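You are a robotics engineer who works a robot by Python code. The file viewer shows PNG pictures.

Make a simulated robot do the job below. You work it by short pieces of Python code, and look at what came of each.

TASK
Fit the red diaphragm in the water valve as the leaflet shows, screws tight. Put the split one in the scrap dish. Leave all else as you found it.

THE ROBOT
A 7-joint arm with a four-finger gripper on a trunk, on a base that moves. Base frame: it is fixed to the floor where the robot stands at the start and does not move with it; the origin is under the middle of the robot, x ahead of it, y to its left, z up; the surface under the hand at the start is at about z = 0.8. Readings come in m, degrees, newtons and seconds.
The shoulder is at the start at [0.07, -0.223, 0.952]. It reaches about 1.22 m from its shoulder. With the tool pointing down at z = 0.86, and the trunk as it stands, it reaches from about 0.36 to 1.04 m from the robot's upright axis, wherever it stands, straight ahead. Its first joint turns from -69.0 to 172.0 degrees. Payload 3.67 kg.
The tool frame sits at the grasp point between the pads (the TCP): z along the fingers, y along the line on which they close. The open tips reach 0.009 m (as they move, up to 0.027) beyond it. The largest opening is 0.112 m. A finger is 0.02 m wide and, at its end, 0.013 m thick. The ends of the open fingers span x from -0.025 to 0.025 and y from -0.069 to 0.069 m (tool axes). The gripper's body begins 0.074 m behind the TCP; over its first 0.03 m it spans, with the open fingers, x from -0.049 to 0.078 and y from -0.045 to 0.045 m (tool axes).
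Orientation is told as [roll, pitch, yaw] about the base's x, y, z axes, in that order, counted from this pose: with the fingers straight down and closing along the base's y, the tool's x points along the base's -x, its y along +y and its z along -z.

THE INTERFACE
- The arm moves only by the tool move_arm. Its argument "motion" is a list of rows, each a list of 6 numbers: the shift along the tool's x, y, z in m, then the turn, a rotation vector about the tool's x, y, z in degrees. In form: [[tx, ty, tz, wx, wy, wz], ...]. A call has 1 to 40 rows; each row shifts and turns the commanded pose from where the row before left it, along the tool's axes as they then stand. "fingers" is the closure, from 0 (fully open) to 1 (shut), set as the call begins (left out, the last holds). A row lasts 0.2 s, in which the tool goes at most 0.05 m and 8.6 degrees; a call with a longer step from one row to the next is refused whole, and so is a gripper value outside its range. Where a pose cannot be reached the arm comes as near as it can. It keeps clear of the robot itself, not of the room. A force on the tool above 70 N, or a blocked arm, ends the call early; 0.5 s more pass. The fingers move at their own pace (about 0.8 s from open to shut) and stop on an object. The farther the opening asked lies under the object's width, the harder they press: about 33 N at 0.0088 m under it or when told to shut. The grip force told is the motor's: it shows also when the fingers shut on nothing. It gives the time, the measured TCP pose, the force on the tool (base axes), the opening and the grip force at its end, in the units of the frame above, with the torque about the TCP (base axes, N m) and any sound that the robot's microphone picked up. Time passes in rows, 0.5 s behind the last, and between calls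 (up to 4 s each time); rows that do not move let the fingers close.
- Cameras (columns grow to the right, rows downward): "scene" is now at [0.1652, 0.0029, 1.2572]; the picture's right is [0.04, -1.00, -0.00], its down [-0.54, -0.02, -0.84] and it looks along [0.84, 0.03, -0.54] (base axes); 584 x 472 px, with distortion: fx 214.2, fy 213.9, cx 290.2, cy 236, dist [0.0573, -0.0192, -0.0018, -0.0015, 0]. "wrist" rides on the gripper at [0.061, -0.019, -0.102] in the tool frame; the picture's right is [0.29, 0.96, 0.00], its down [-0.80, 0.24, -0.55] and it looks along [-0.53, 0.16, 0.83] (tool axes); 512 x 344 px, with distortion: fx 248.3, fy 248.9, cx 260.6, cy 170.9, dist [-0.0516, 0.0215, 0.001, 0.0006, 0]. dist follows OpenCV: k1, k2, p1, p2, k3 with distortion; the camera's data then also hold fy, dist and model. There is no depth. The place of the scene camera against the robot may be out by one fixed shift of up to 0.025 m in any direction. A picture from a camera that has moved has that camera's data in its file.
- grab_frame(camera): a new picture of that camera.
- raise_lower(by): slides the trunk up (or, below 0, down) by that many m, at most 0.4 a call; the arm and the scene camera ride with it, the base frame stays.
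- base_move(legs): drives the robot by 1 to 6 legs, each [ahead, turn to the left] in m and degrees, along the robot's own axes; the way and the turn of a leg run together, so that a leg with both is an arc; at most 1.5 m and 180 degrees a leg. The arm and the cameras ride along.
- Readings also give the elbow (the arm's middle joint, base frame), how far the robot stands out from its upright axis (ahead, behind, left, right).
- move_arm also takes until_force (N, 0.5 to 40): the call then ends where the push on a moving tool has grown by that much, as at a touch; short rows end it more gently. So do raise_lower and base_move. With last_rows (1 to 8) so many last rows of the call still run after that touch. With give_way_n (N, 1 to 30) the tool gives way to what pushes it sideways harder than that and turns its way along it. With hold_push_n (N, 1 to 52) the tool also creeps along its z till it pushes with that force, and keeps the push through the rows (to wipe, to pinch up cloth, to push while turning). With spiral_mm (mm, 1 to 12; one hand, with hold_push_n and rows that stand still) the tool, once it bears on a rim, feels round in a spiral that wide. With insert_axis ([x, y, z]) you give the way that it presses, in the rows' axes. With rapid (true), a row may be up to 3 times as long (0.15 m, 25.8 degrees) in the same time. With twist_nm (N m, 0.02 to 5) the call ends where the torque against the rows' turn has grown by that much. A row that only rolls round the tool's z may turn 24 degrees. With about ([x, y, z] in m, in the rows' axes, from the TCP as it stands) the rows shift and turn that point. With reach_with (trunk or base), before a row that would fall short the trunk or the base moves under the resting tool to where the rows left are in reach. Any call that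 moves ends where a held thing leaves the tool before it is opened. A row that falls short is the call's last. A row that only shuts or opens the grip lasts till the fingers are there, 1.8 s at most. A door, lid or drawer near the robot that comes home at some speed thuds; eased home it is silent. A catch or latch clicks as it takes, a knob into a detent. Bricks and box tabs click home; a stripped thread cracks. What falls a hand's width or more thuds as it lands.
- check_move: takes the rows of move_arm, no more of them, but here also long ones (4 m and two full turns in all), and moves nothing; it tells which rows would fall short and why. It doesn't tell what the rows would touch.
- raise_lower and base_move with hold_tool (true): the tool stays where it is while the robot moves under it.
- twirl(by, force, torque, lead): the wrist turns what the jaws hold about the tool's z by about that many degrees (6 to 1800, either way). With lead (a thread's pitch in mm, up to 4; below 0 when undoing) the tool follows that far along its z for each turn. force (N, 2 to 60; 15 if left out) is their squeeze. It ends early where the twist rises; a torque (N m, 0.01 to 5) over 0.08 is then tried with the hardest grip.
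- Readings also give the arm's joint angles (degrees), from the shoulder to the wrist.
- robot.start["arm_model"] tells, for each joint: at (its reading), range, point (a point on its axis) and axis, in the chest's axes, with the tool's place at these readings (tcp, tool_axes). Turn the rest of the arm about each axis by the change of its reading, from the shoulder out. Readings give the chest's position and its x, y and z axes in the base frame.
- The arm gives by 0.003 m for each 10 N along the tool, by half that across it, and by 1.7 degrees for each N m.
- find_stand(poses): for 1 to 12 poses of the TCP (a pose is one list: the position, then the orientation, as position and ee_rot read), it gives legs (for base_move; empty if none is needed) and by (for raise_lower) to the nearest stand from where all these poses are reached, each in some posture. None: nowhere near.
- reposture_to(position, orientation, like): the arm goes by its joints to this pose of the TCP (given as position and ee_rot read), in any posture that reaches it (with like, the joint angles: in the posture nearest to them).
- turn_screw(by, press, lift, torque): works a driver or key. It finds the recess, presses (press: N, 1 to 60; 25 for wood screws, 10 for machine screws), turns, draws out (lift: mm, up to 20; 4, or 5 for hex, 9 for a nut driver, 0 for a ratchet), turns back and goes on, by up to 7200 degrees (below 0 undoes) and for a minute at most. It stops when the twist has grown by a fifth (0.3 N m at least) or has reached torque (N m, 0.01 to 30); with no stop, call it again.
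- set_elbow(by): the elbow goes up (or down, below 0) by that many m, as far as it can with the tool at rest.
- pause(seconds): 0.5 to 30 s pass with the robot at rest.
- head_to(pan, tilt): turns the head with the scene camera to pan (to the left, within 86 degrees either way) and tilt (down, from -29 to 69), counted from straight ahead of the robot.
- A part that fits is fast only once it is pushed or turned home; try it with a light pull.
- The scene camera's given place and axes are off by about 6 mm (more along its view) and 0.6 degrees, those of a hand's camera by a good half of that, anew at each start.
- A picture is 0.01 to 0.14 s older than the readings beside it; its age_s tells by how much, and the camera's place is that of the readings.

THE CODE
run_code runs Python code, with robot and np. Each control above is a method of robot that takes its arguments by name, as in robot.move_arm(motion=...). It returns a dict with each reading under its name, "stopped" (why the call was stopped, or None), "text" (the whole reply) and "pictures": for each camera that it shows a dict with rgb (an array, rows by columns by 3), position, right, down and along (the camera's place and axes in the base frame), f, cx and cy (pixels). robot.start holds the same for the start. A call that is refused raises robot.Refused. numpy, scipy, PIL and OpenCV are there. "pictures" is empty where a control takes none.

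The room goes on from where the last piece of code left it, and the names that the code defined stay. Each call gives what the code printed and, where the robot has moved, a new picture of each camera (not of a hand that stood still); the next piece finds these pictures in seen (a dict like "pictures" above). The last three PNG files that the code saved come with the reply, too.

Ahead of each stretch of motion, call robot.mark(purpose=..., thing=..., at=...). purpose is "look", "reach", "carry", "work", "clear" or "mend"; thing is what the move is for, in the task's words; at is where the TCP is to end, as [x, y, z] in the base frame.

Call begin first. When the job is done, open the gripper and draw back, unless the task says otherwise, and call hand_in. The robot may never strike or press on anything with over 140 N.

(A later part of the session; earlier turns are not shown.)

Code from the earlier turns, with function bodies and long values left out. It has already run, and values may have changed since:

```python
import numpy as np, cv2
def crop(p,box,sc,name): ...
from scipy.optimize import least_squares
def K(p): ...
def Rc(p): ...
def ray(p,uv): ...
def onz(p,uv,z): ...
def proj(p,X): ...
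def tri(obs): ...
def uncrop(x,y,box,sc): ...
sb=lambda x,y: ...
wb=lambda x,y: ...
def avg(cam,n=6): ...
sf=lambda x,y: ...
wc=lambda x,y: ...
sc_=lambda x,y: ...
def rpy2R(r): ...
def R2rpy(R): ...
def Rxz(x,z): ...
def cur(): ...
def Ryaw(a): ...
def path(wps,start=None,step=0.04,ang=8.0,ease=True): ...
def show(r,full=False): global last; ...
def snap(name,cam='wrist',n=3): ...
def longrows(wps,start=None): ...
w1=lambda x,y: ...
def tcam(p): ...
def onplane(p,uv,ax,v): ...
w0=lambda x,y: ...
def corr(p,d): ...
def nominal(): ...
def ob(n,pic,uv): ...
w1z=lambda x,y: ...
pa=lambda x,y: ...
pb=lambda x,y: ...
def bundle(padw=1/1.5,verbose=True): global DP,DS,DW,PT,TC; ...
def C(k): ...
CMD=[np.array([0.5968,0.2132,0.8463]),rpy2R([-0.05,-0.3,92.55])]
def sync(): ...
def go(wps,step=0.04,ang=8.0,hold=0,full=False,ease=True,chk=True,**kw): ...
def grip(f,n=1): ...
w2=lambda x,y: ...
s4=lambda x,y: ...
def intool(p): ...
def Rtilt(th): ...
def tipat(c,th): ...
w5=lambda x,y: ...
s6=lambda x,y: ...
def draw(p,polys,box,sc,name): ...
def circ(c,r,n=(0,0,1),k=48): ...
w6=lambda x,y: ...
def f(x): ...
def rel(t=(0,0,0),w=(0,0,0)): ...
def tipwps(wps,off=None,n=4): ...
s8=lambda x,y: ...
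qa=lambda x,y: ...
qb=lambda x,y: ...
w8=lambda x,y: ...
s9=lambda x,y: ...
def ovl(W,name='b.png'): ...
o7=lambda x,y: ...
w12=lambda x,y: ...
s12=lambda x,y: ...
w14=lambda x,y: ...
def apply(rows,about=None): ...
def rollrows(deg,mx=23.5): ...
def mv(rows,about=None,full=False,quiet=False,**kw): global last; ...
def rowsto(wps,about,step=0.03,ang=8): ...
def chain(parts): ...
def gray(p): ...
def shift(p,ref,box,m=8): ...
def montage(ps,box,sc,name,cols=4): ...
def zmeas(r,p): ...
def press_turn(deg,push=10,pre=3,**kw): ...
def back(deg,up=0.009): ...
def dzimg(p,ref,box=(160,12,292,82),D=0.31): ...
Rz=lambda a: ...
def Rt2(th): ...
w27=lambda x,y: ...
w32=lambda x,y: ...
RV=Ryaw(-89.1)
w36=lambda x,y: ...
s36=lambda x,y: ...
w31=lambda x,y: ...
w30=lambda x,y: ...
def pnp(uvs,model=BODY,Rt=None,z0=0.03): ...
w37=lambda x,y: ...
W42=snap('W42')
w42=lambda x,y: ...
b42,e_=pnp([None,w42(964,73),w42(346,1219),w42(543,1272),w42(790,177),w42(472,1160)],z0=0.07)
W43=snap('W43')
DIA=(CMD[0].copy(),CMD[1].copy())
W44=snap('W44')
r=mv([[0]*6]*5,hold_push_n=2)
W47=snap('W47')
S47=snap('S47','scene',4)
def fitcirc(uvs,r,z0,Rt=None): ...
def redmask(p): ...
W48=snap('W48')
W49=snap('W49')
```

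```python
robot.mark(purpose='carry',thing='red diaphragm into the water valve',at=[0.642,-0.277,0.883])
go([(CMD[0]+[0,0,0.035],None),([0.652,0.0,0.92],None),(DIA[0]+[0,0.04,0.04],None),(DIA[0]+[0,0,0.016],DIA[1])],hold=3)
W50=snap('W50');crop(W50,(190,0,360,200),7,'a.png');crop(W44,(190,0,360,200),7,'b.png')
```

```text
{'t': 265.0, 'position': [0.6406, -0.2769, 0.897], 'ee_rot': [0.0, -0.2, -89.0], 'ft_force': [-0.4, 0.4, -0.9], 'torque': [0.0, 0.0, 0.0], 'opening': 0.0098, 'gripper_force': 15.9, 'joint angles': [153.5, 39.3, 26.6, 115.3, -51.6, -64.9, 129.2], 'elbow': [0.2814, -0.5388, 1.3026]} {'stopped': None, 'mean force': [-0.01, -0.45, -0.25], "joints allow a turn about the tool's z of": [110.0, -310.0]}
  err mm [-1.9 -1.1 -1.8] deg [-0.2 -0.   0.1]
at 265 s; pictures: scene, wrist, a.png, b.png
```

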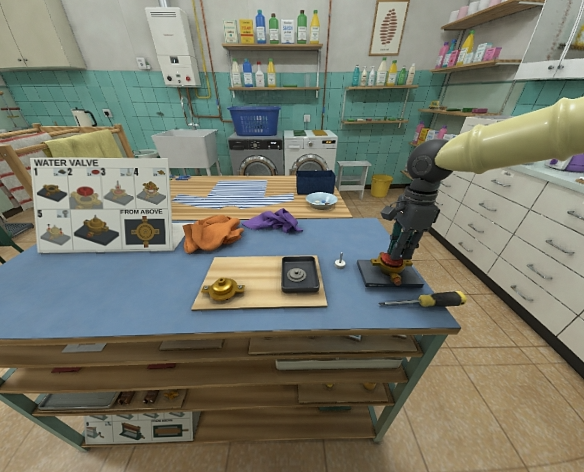

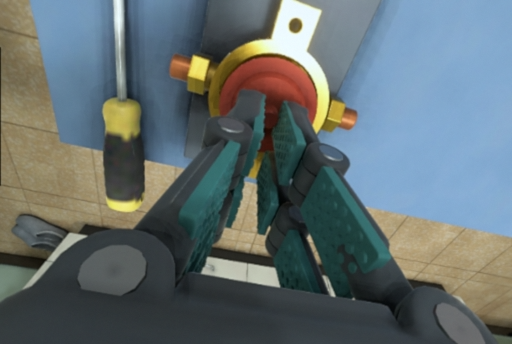

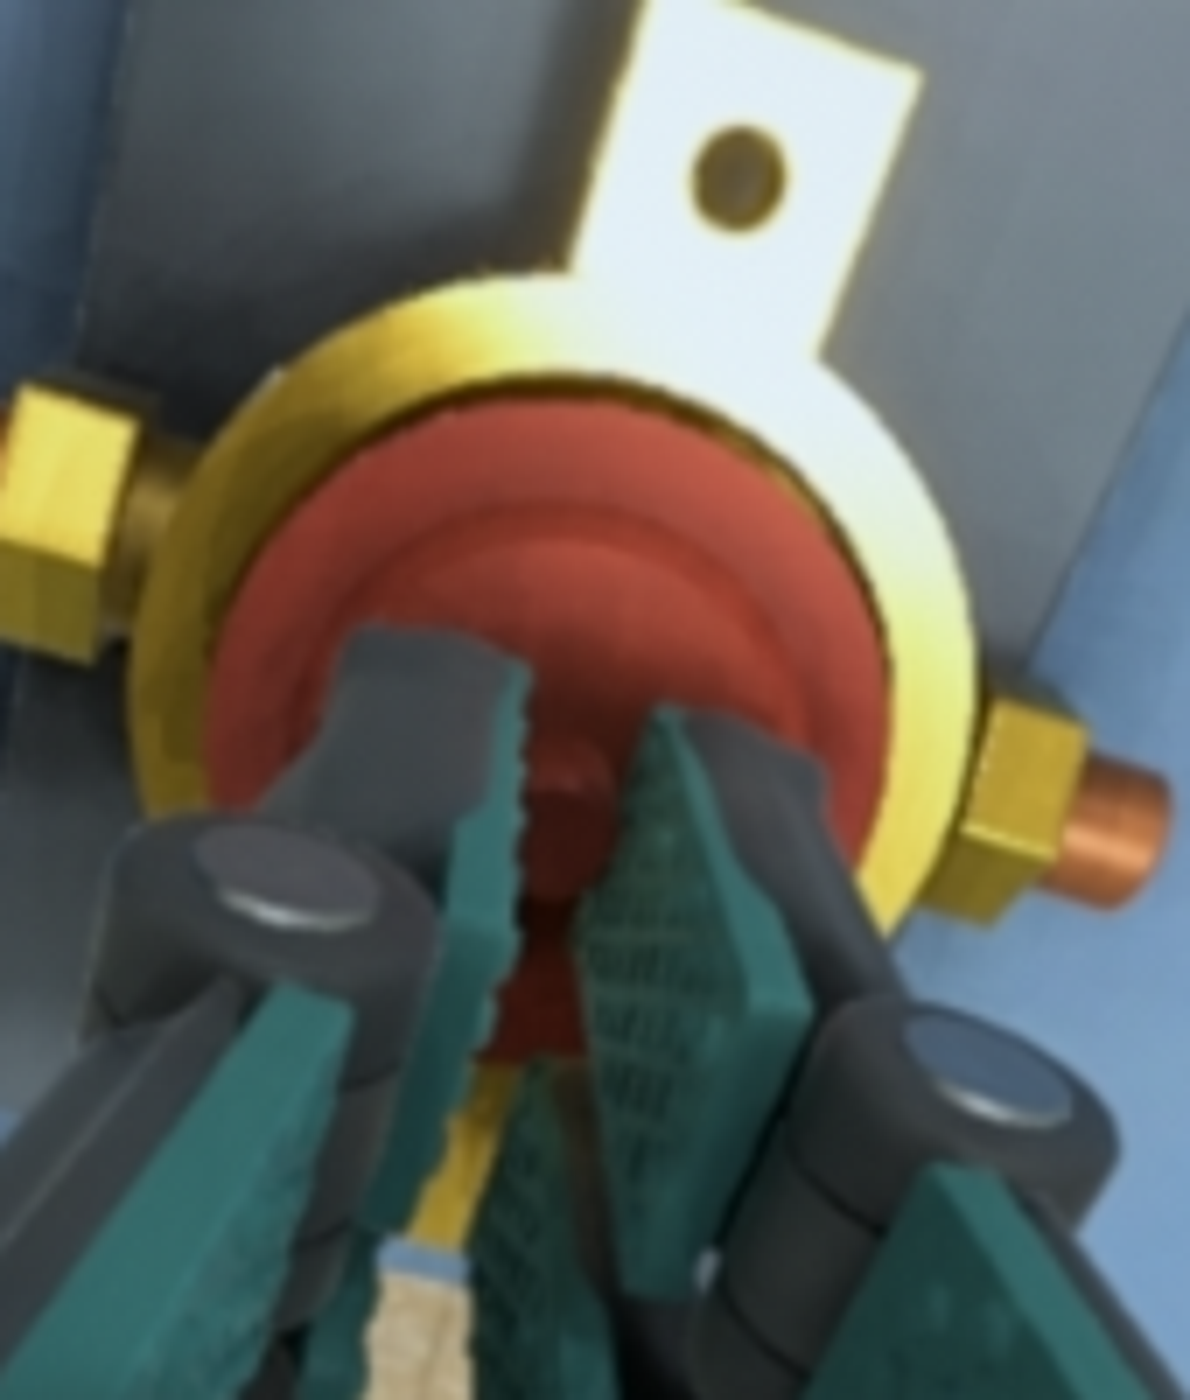

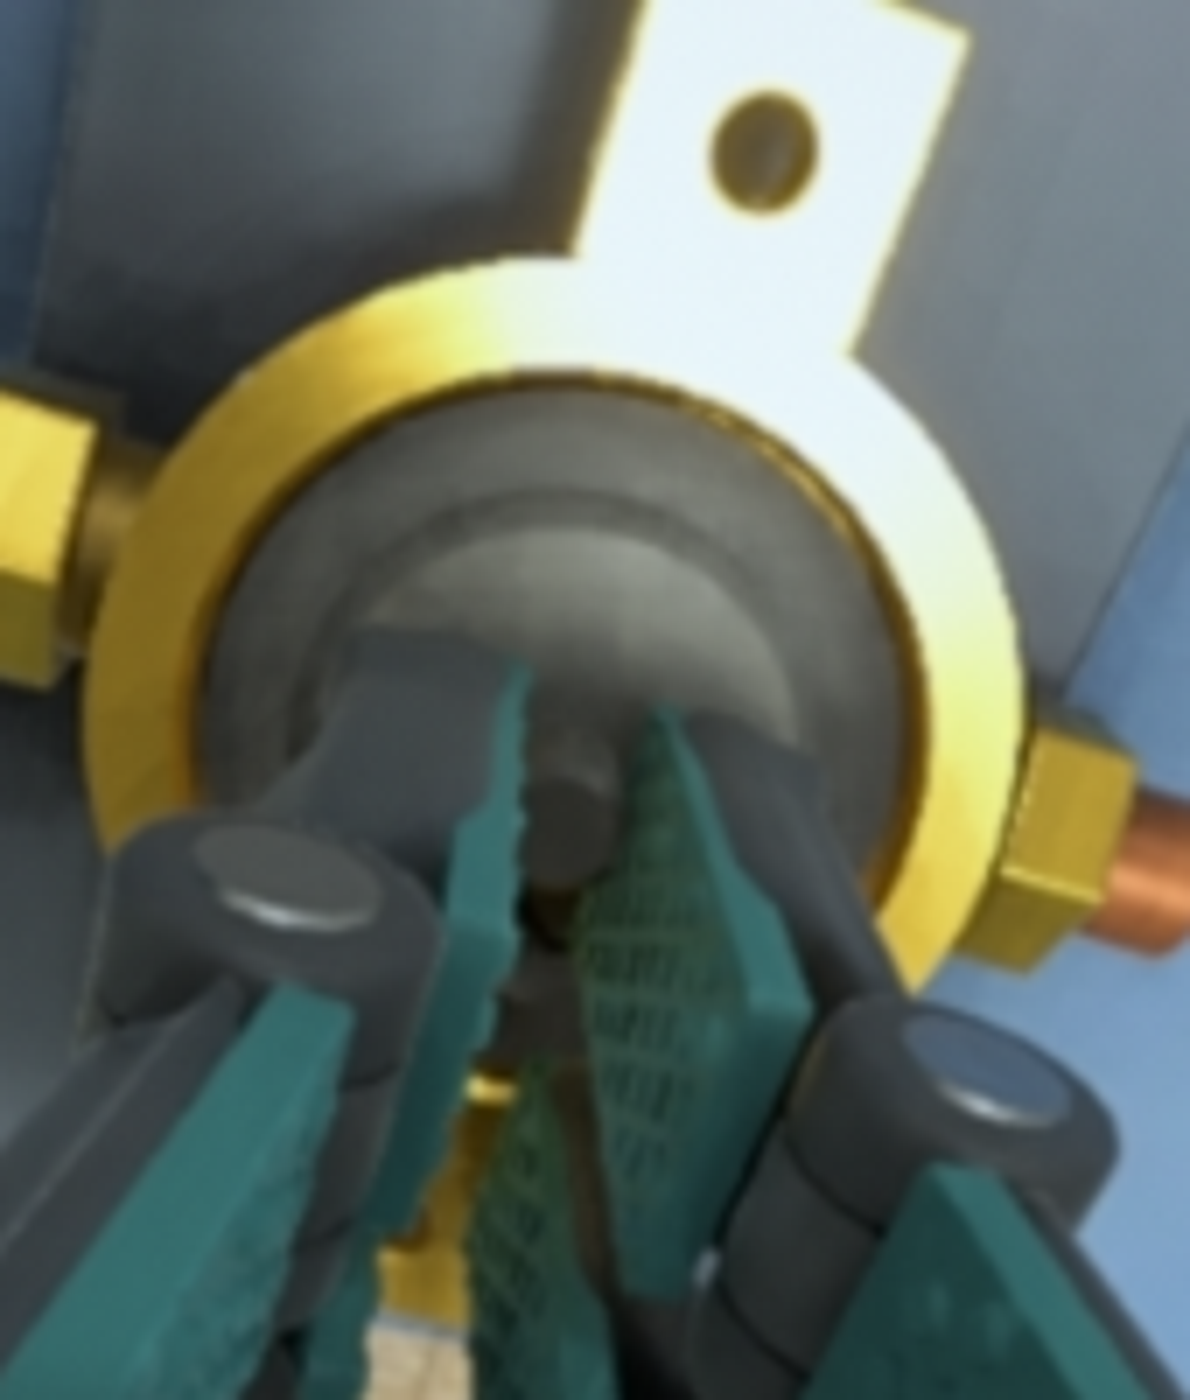

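```python
w7=lambda x,y:uncrop(x,y,(190,0),7)
red=fitcirc([w7(*a) for a in [(206,790),(208,680),(250,560),(340,460),(450,407),(560,394),(690,418),(800,500),(870,610),(891,720),(880,810),(520,1065)]],0.027,0.034);print('red',red)
body=fitcirc([w7(*a) for a in [(140,800),(128,700),(155,560),(230,420),(340,320),(450,277),(560,270),(840,375),(930,500),(975,660),(965,790),(900,920)]],0.035,0.044);print('body',body)
print('hole',onplane(TC,w7(740,179),2,body[0][2]).round(4))
old=fitcirc([w7(*a) for a in [(203,790),(203,660),(250,545),(340,450),(450,400),(560,388),(690,412),(800,490),(880,620),(897,730),(880,850)]],0.027,0.034,Rt=W44['Rt']);print('old',old)
b44=fitcirc([w7(*a) for a in [(100,840),(83,720),(110,560),(200,410),(340,305),(450,265),(560,255),(870,370),(970,500),(1022,680),(1010,820),(925,985)]],0.035,0.03,Rt=W44['Rt']);print('body44',b44,onplane(TC,w7(765,152),2,b44[0][2]).round(4))
```

```text
red (array([ 0.0155, -0.0005,  0.0341]), np.float64(0.23))
body (array([0.0149, 0.0004, 0.0427]), np.float64(0.45))
hole [0.0575 0.0007 0.0427]
old (array([ 0.0163, -0.0007,  0.0315]), np.float64(0.42))
body44 (array([ 0.0169, -0.0006,  0.0277]), np.float64(0.19)) [ 0.0596 -0.0003  0.0277]
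at 265 s; pictures: none, as the robot has not moved
```

```python
go([rel((-0.0005,0.0009,0.0045))],step=0.003,hold=2)
W51=snap('W51');crop(W51,(190,0,360,200),7,'a.png')
def autocirc(p,c0,r,a0,a1,sign=1,ch=None,Rt=None,n=40,w=4,iters=2,fixz=False):
    """refit a level circle from edge points; angles measured from tool +x"""
    Rt=p['Rt'] if Rt is None else Rt;nn=Rt.T@np.array([0,0,-1.]);g=p['rgb'].astype(np.float32);c=np.array(c0,float)
    img=ch(g) if ch else g.mean(2)
    from scipy.ndimage import map_coordinates
    for _ in range(iters):
        uvs=[]
        for a in np.radians(np.linspace(a0,a1,n)):
            e=np.array([np.cos(a),np.sin(a),0]);e-=nn*(e@nn);u0,u1=proj(TC,[c+r*e,c+(r+0.001)*e]);dv=(u1-u0)/np.linalg.norm(u1-u0)
            t=np.arange(-w,w,0.1);v=map_coordinates(img,[u0[1]+t*dv[1],u0[0]+t*dv[0]],order=3);gr=np.gradient(v)*sign
            uvs.append(u0+t[gr.argmin()]*dv)
        D=[ray(TC,u) for u in uvs];o=TC['position']
        f=lambda x:[np.linalg.norm(o+d*((x-o)@nn)/(d@nn)-x)-r for d in D]+([(x[2]-c0[2])*10] if fixz else [])
        so=least_squares(f,c,x_scale=0.001,loss='soft_l1',f_scale=0.0002);c=so.x
    return c.round(4),round(float(np.median(np.abs(so.fun))*1e3),2)
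yel=lambda g:(g[...,0]+g[...,1])/2-0.3*g[...,2]
for W,c0 in((W44,b44[0]),(W50,body[0]),(W51,body[0]+[0.0005,-0.0009,-0.0045])):
    print(autocirc(W,c0,0.035,-105,-22,ch=yel),autocirc(W,c0,0.035,22,105,ch=yel),autocirc(W,c0,0.035,-105,105,ch=yel,n=80))
```

```text
{'t': 266.1, 'position': [0.6434, -0.2775, 0.8932], 'ee_rot': [0.0, -0.2, -89.0], 'ft_force': [-0.8, -0.1, 0.1], 'torque': [0.0, -0.01, 0.0], 'opening': 0.0098, 'gripper_force': 16.1, 'joint angles': [153.2, 39.3, 26.4, 115.2, -51.7, -64.5, 129.1], 'elbow': [0.2871, -0.5382, 1.3015]} {'stopped': None, 'mean force': [-0.26, -0.07, 0.07], "joints allow a turn about the tool's z of": [110.0, -310.0]}
  err mm [-0.  -1.2 -1.1] deg [-0.2 -0.   0.1]
(array([ 0.0167, -0.0006,  0.0279]), 0.04) (array([ 0.0167, -0.0006,  0.0282]), 0.05) (array([ 0.0166, -0.0006,  0.0283]), 0.05)
(array([0.0141, 0.0001, 0.0453]), 0.1) (array([0.0146, 0.0004, 0.0431]), 0.04) (array([0.0146, 0.0004, 0.043 ]), 0.06)
(array([ 0.0154, -0.0014,  0.0406]), 0.05) (array([ 0.0157, -0.0012,  0.0392]), 0.05) (array([ 0.0157, -0.0012,  0.0392]), 0.06)
at 266 s; pictures: scene, wrist, a.png
```

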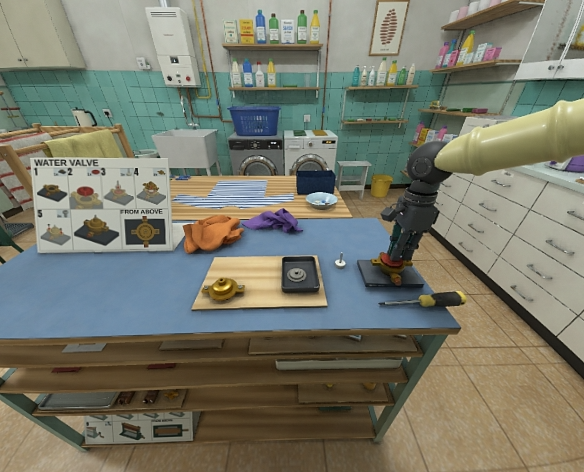

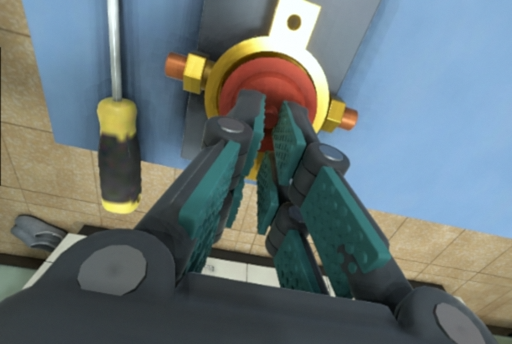

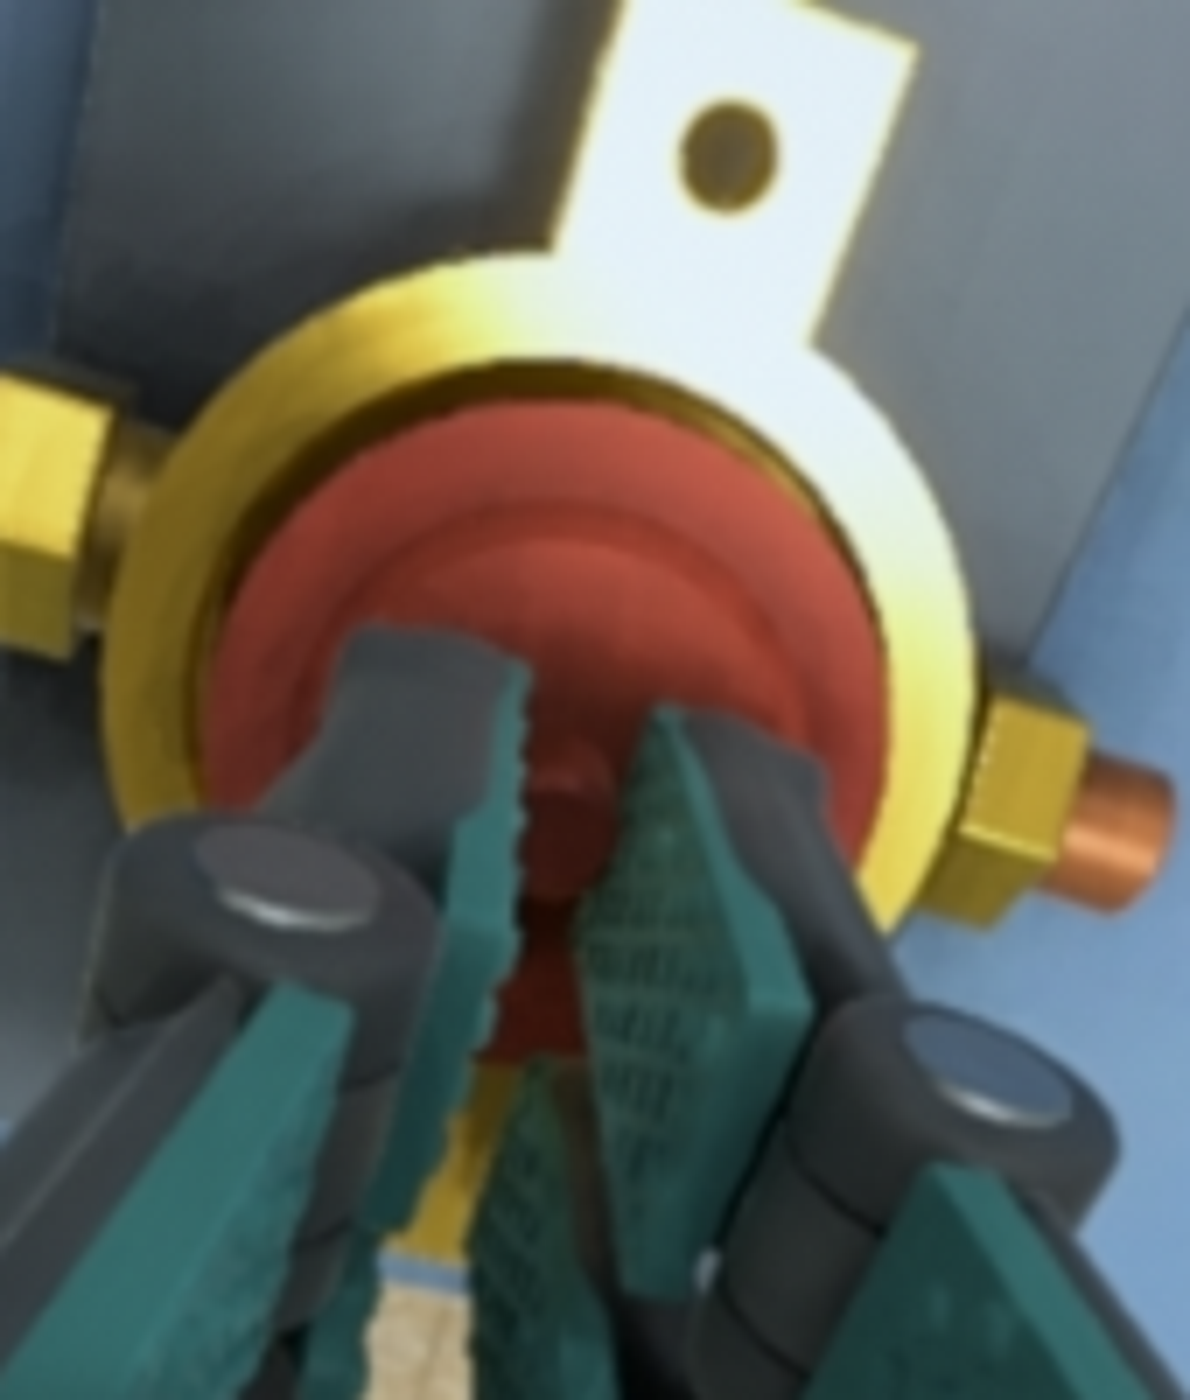

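```python
r=go([rel((0.0001,-0.0005,0.002)),rel((0.0001,-0.0005,0.0075))],step=0.003,until_force=6)
r=mv([[0]*6]*5,hold_push_n=4);CMD[0][2]=r['position'][2]
W52=snap('W52');crop(W52,(190,0,360,200),7,'a.png')
print(autocirc(W52,[0.0155,-0.0005,0.030],0.035,-105,105,ch=yel,n=80))
redc=lambda g:g[...,0]-1.2*g[...,1]
for W in(W50,W52): print(autocirc(W,[0.0155,-0.0005,0.034],0.027,-100,95,ch=redc,n=80,w=3))
```

```text
{'t': 267.6, 'position': [0.6416, -0.2769, 0.8888], 'ee_rot': [0.0, -0.1, -88.9], 'ft_force': [-0.3, 1.8, 1.1], 'torque': [0.09, 0.05, 0.03], 'opening': 0.0098, 'gripper_force': 15.8, 'joint angles': [153.1, 39.2, 26.0, 115.5, -51.8, -63.9, 129.1], 'elbow': [0.2874, -0.5395, 1.3021]} {'stopped': "stopped in row 4: the force on the tool changed by as much as was asked; the commanded pose now lies on the row's line, as far along as the tool got", "joints allow a turn about the tool's z of": [110.0, -310.0], 'stopped in row 4': "the force on the tool changed by as much as was asked; the commanded pose now lies on the row's line, as far along as the tool got"}
{'t': 268.8, 'position': [0.6416, -0.2771, 0.8888], 'ee_rot': [0.1, 0.1, -88.8], 'ft_force': [-0.9, 5.5, 3.8], 'torque': [0.13, -0.01, -0.01], 'opening': 0.0098, 'gripper_force': 16.2, 'joint angles': [153.1, 39.3, 25.9, 115.5, -51.8, -63.7, 129.0], 'elbow': [0.286, -0.5406, 1.3007]} {'stopped': None, 'mean force': [-0.89, 4.37, 3.05], "joints allow a turn about the tool's z of": [110.0, -310.0]}
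  err mm [ 0.  -0.2  0. ] deg [ 0.2 -0.1  0.1]
(array([ 0.0159, -0.0005,  0.0346]), 0.06)
(array([ 0.0164, -0.0002,  0.0364]), 0.23)
(array([0.015 , 0.0003, 0.0321]), 0.32)
at 269 s; pictures: scene, wrist, a.png
```

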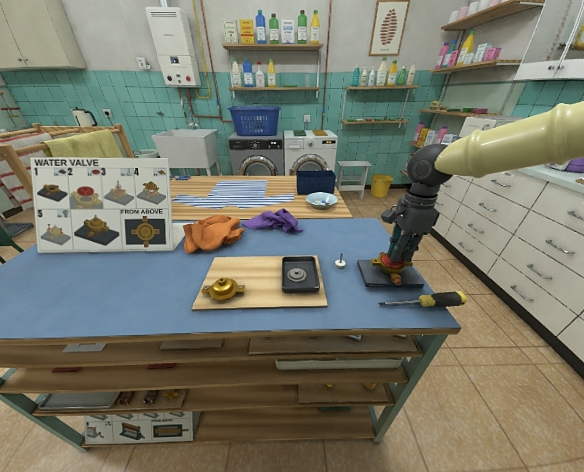

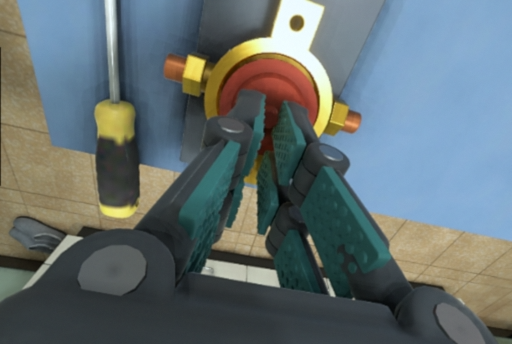

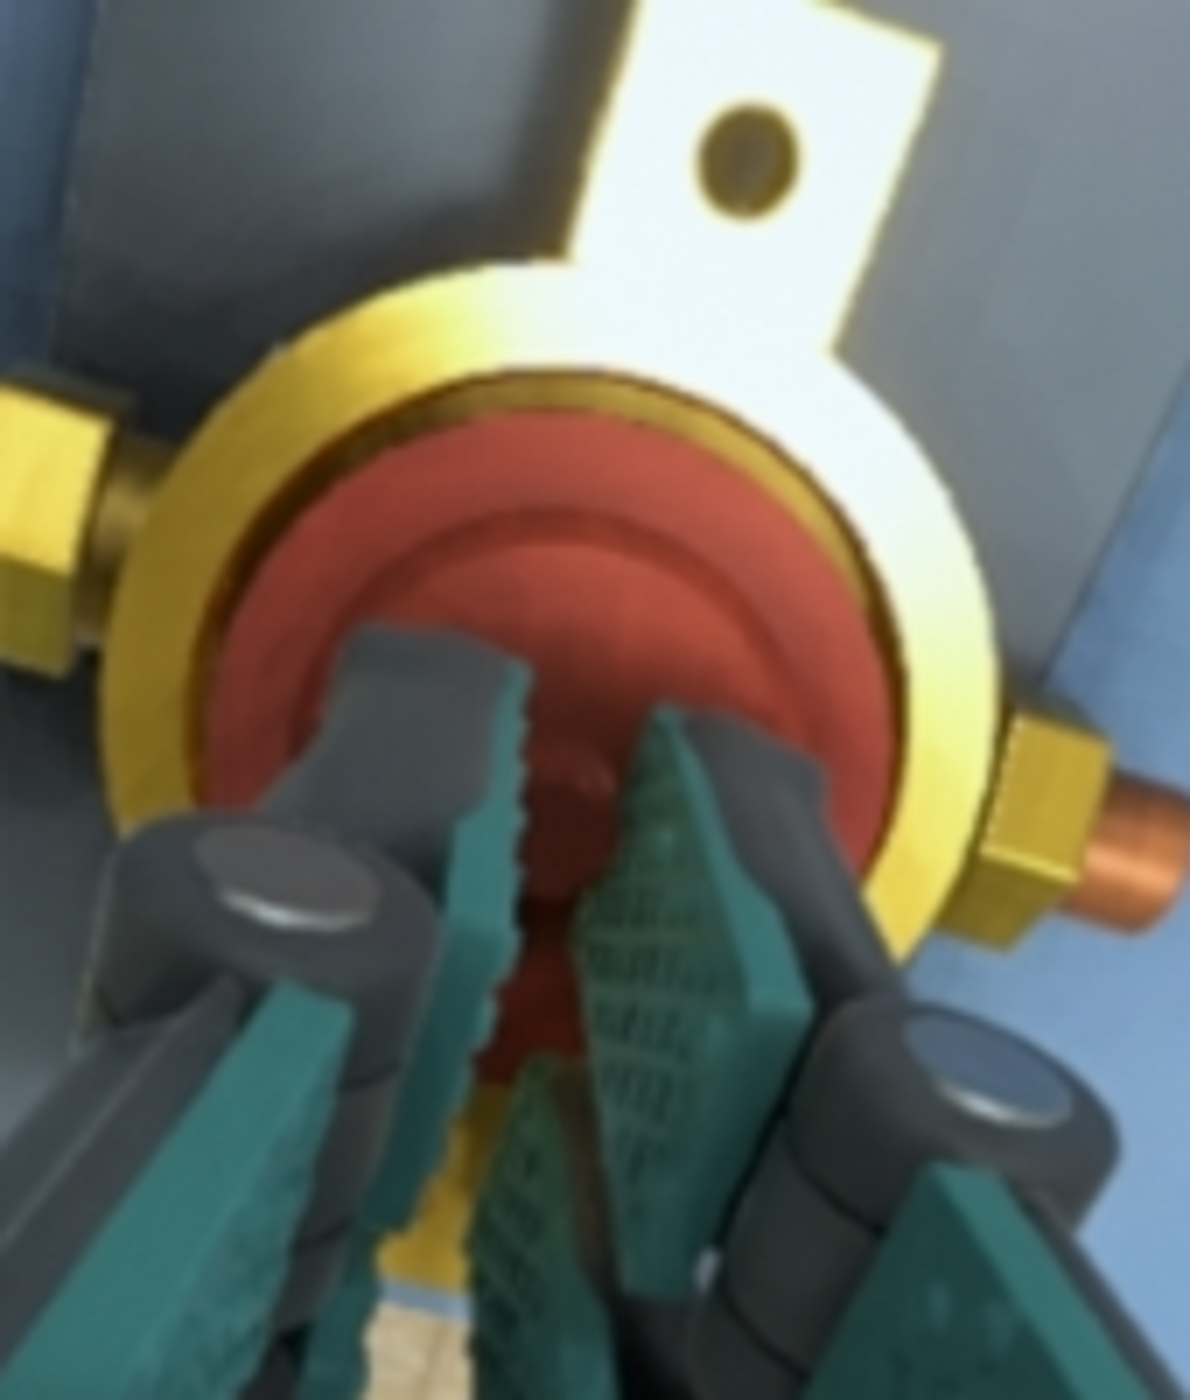

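```python
r=mv([[0.0006,0,0,0,0,0]]*2+[[0]*6]*6,hold_push_n=4);CMD[0][2]=r['position'][2]
W53=snap('W53');crop(W53,(190,0,360,200),7,'a.png')
print(autocirc(W53,[0.0155,-0.0005,0.031],0.035,-105,105,ch=yel,n=80))
```

```text
{'t': 270.6, 'position': [0.6404, -0.2773, 0.8876], 'ee_rot': [0.1, 0.0, -89.0], 'ft_force': [0.2, 2.1, 4.7], 'torque': [0.06, -0.07, 0.01], 'opening': 0.0098, 'gripper_force': 15.7, 'joint angles': [153.1, 39.1, 25.8, 115.6, -51.8, -63.6, 129.1], 'elbow': [0.2859, -0.5395, 1.3042]} {'stopped': None, 'mean force': [-0.84, 1.78, 3.63], "joints allow a turn about the tool's z of": [110.0, -310.0]}
  err mm [-1.2 -1.6 -1.2] deg [ 0.1 -0.1 -0.1]
(array([ 0.0155, -0.0003,  0.0339]), 0.06)
at 271 s; pictures: scene, wrist, a.png
```

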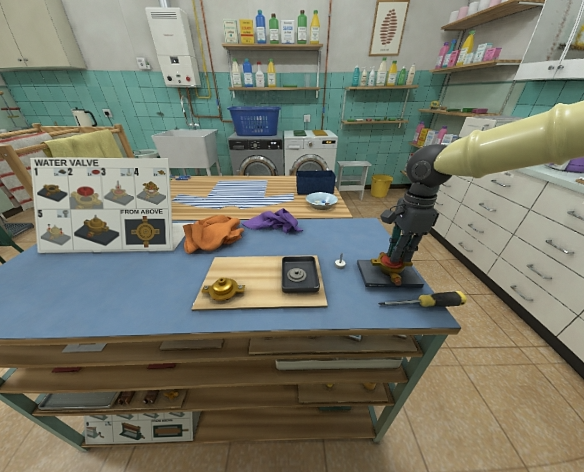

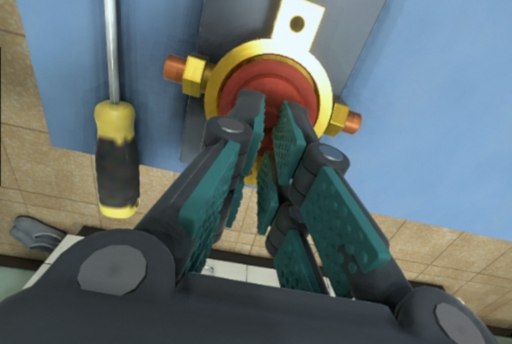

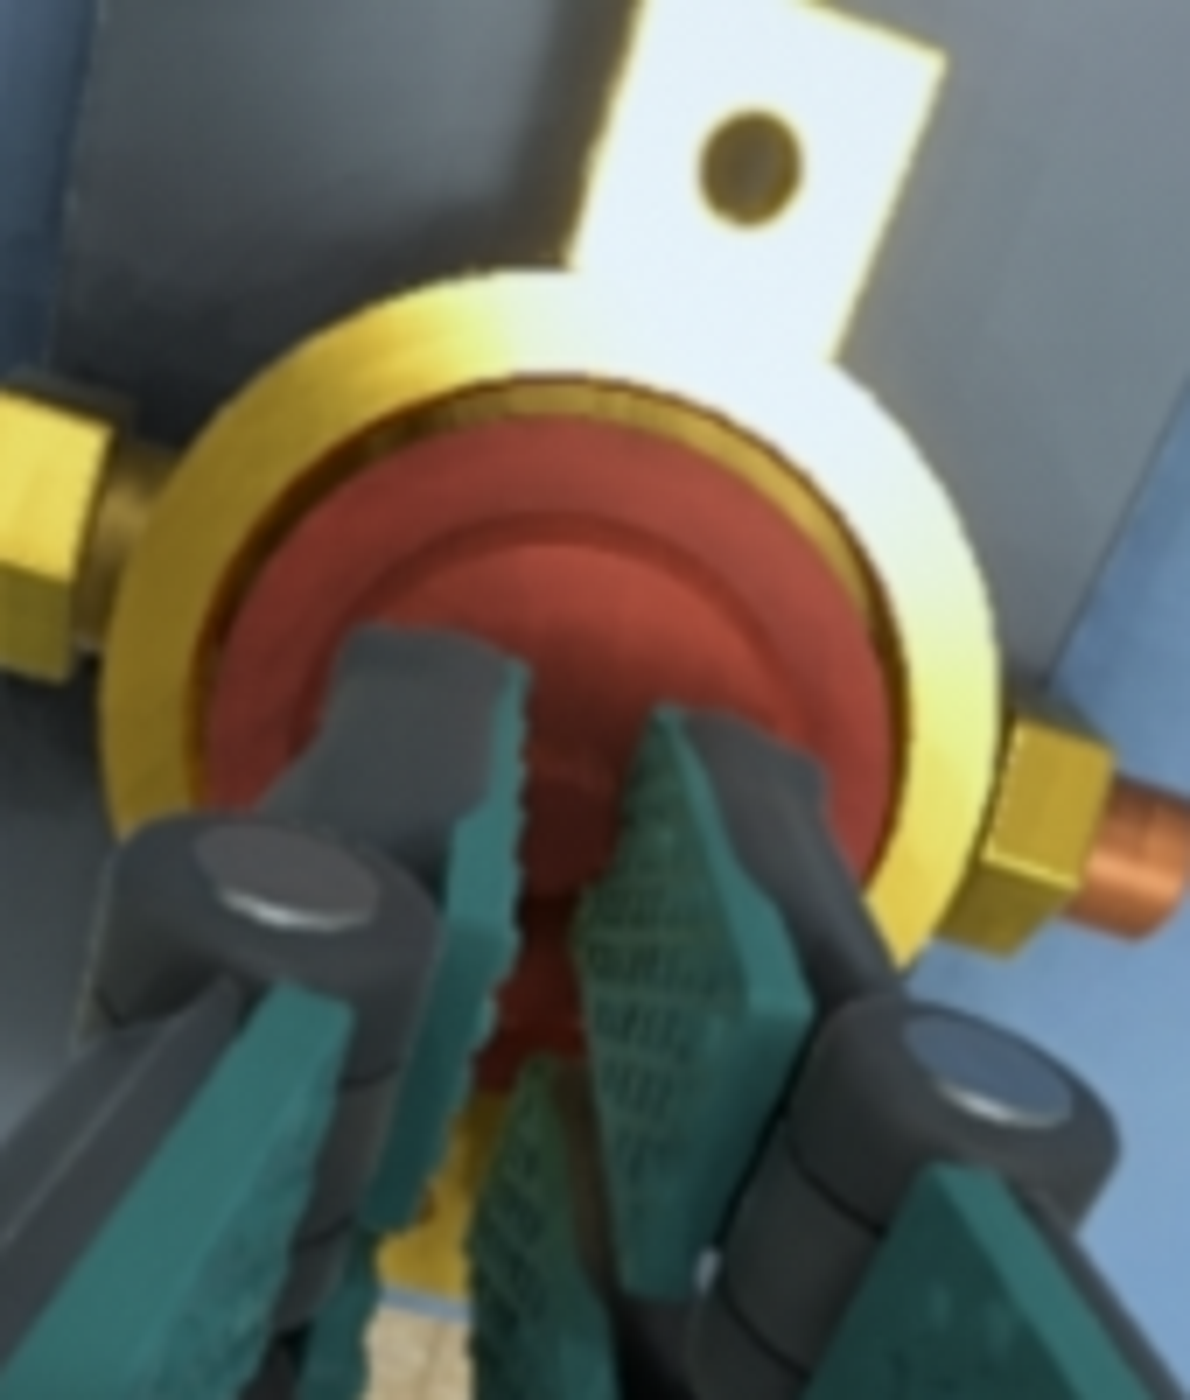

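```python
r=mv([[0.0005,0,0,0,0,0]]*3+[[0]*6]*6,hold_push_n=3);CMD[0][2]=r['position'][2]
W54=snap('W54');crop(W54,(190,0,360,200),7,'a.png')
print(autocirc(W54,[0.0150,-0.0005,0.031],0.035,-105,105,ch=yel,n=80))
```

```text
{'t': 272.6, 'position': [0.6411, -0.2772, 0.8863], 'ee_rot': [0.0, -0.1, -89.0], 'ft_force': [0.1, 0.3, 1.5], 'torque': [-0.01, 0.01, 0.0], 'opening': 0.0098, 'gripper_force': 16.0, 'joint angles': [153.1, 38.9, 25.8, 115.6, -51.8, -63.5, 129.2], 'elbow': [0.2893, -0.5357, 1.3009]} {'stopped': None, 'mean force': [-0.5, -0.36, 2.53], "joints allow a turn about the tool's z of": [110.0, -310.0]}
  err mm [-0.4 -3.  -1.3] deg [ 0.   0.  -0.1]
(array([ 0.0149, -0.0002,  0.0332]), 0.06)
at 273 s; pictures: scene, wrist, a.png
```

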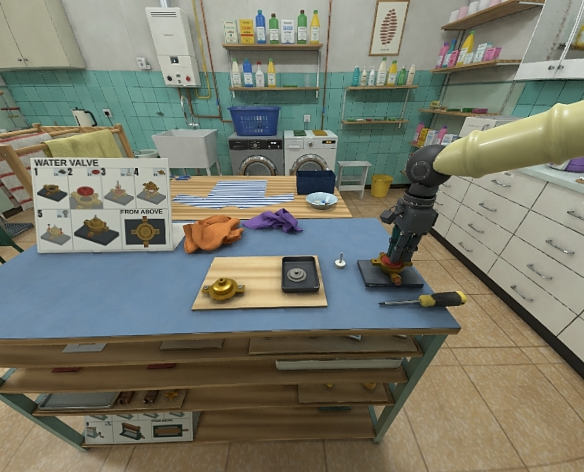

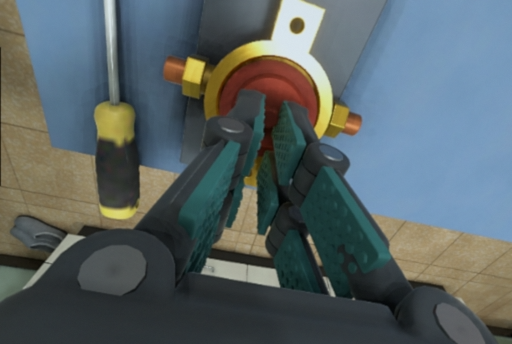

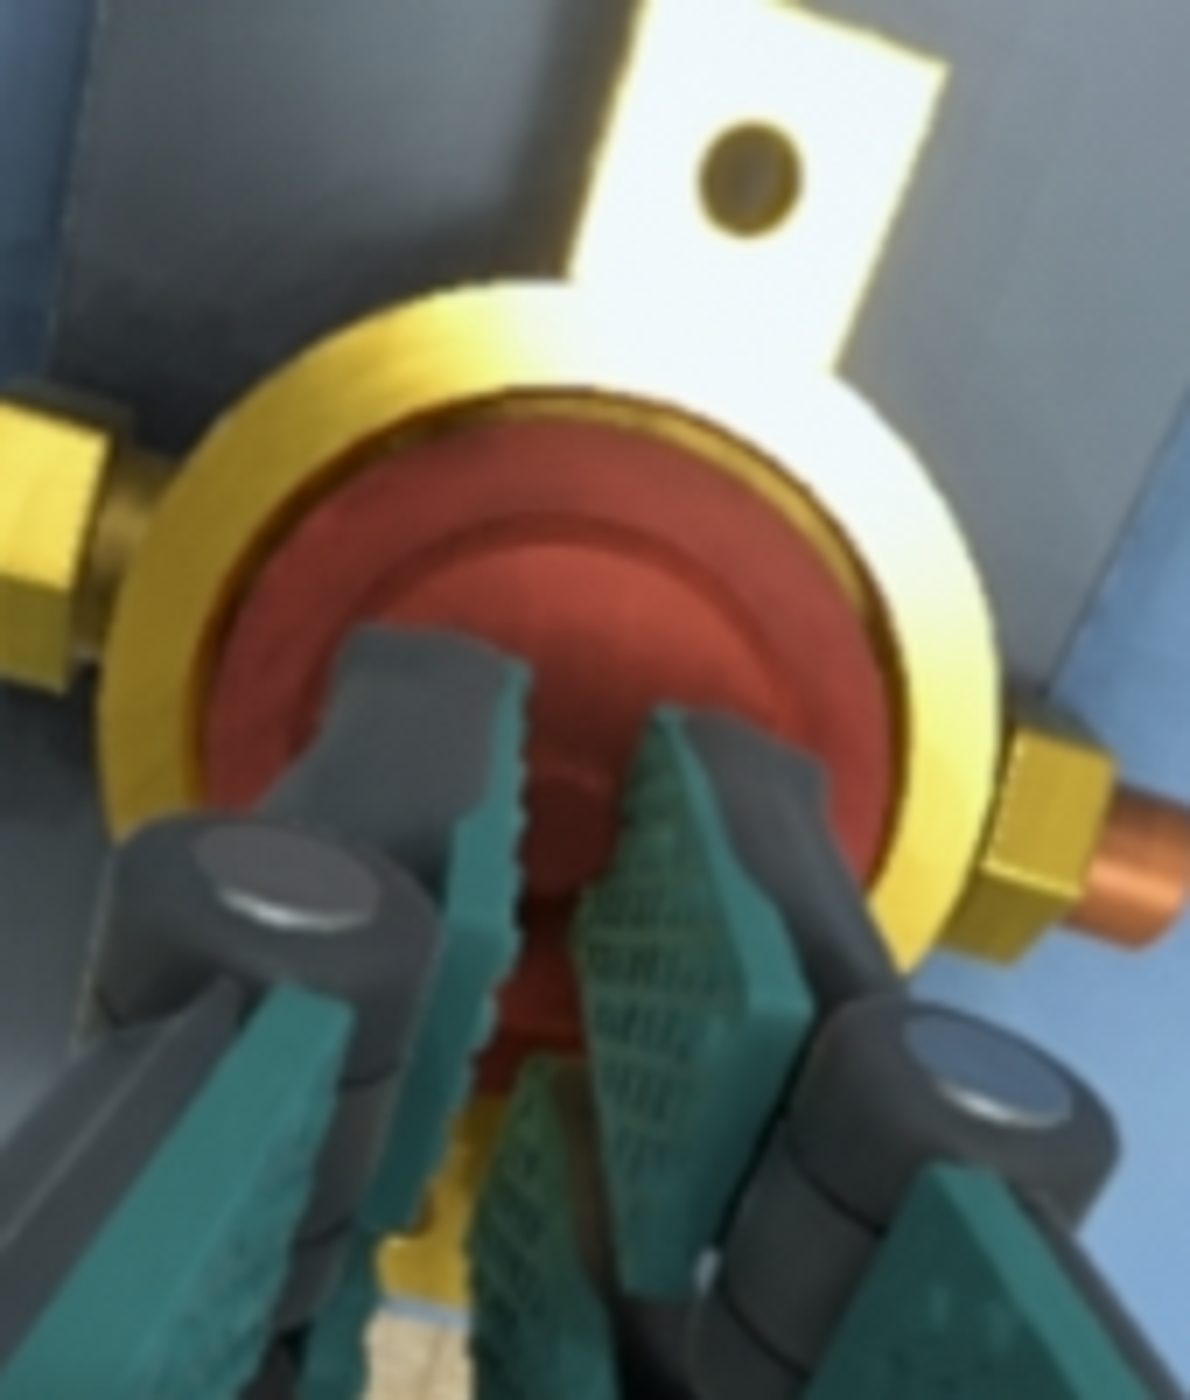

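```python
robot.mark(purpose='clear',thing='red diaphragm',at=[0.642,-0.276,0.925])
grip(0.78,2);W55=snap('W55')
go([(CMD[0]+[0,0,0.038],None)],step=0.02,hold=2,fingers=0.62)
W56=snap('W56');S56=snap('S56','scene',6);crop(W56,(190,0,360,160),8,'a.png');crop(S56,(360,230,430,295),16,'b.png');montage([W43,W55],(190,10,360,210),4,'c.png',2)
b56=autocirc(W56,[0.015,-0.0005,0.071],0.035,-120,120,ch=yel,n=80);print(b56,autocirc(W42,b42[:3],0.035,-120,120,ch=yel,n=80))
```

```text
{'t': 273.4, 'position': [0.6409, -0.2767, 0.8858], 'ee_rot': [0.0, -0.1, -89.0], 'ft_force': [-0.6, -1.0, 2.9], 'torque': [0.0, -0.02, 0.0], 'opening': 0.0252, 'gripper_force': 0.2, 'joint angles': [153.1, 38.8, 25.8, 115.6, -51.8, -63.4, 129.2], 'elbow': [0.2884, -0.5369, 1.3025]} {'stopped': None, 'mean force': [-0.81, -0.4, 2.46], "joints allow a turn about the tool's z of": [110.0, -310.0]}
{'t': 274.8, 'position': [0.6423, -0.2757, 0.9245], 'ee_rot': [0.0, 0.0, -89.0], 'ft_force': [0.3, 0.1, 0.0], 'torque': [0.0, -0.02, 0.01], 'opening': 0.0421, 'gripper_force': 0.1, 'joint angles': [155.3, 38.8, 26.8, 114.1, -49.4, -66.9, 127.9], 'elbow': [0.2712, -0.5359, 1.3114]} {'stopped': None, 'mean force': [-0.04, -0.17, 0.24], "joints allow a turn about the tool's z of": [110.0, -310.0]}
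  err mm [ 0.8 -1.5  0.2] deg [ 0.1  0.  -0.1]
(array([ 0.014 , -0.0002,  0.0692]), 0.1) (array([ 0.0146, -0.0006,  0.0705]), 0.12)
at 275 s; pictures: scene, wrist, a.png, b.png, c.png
```

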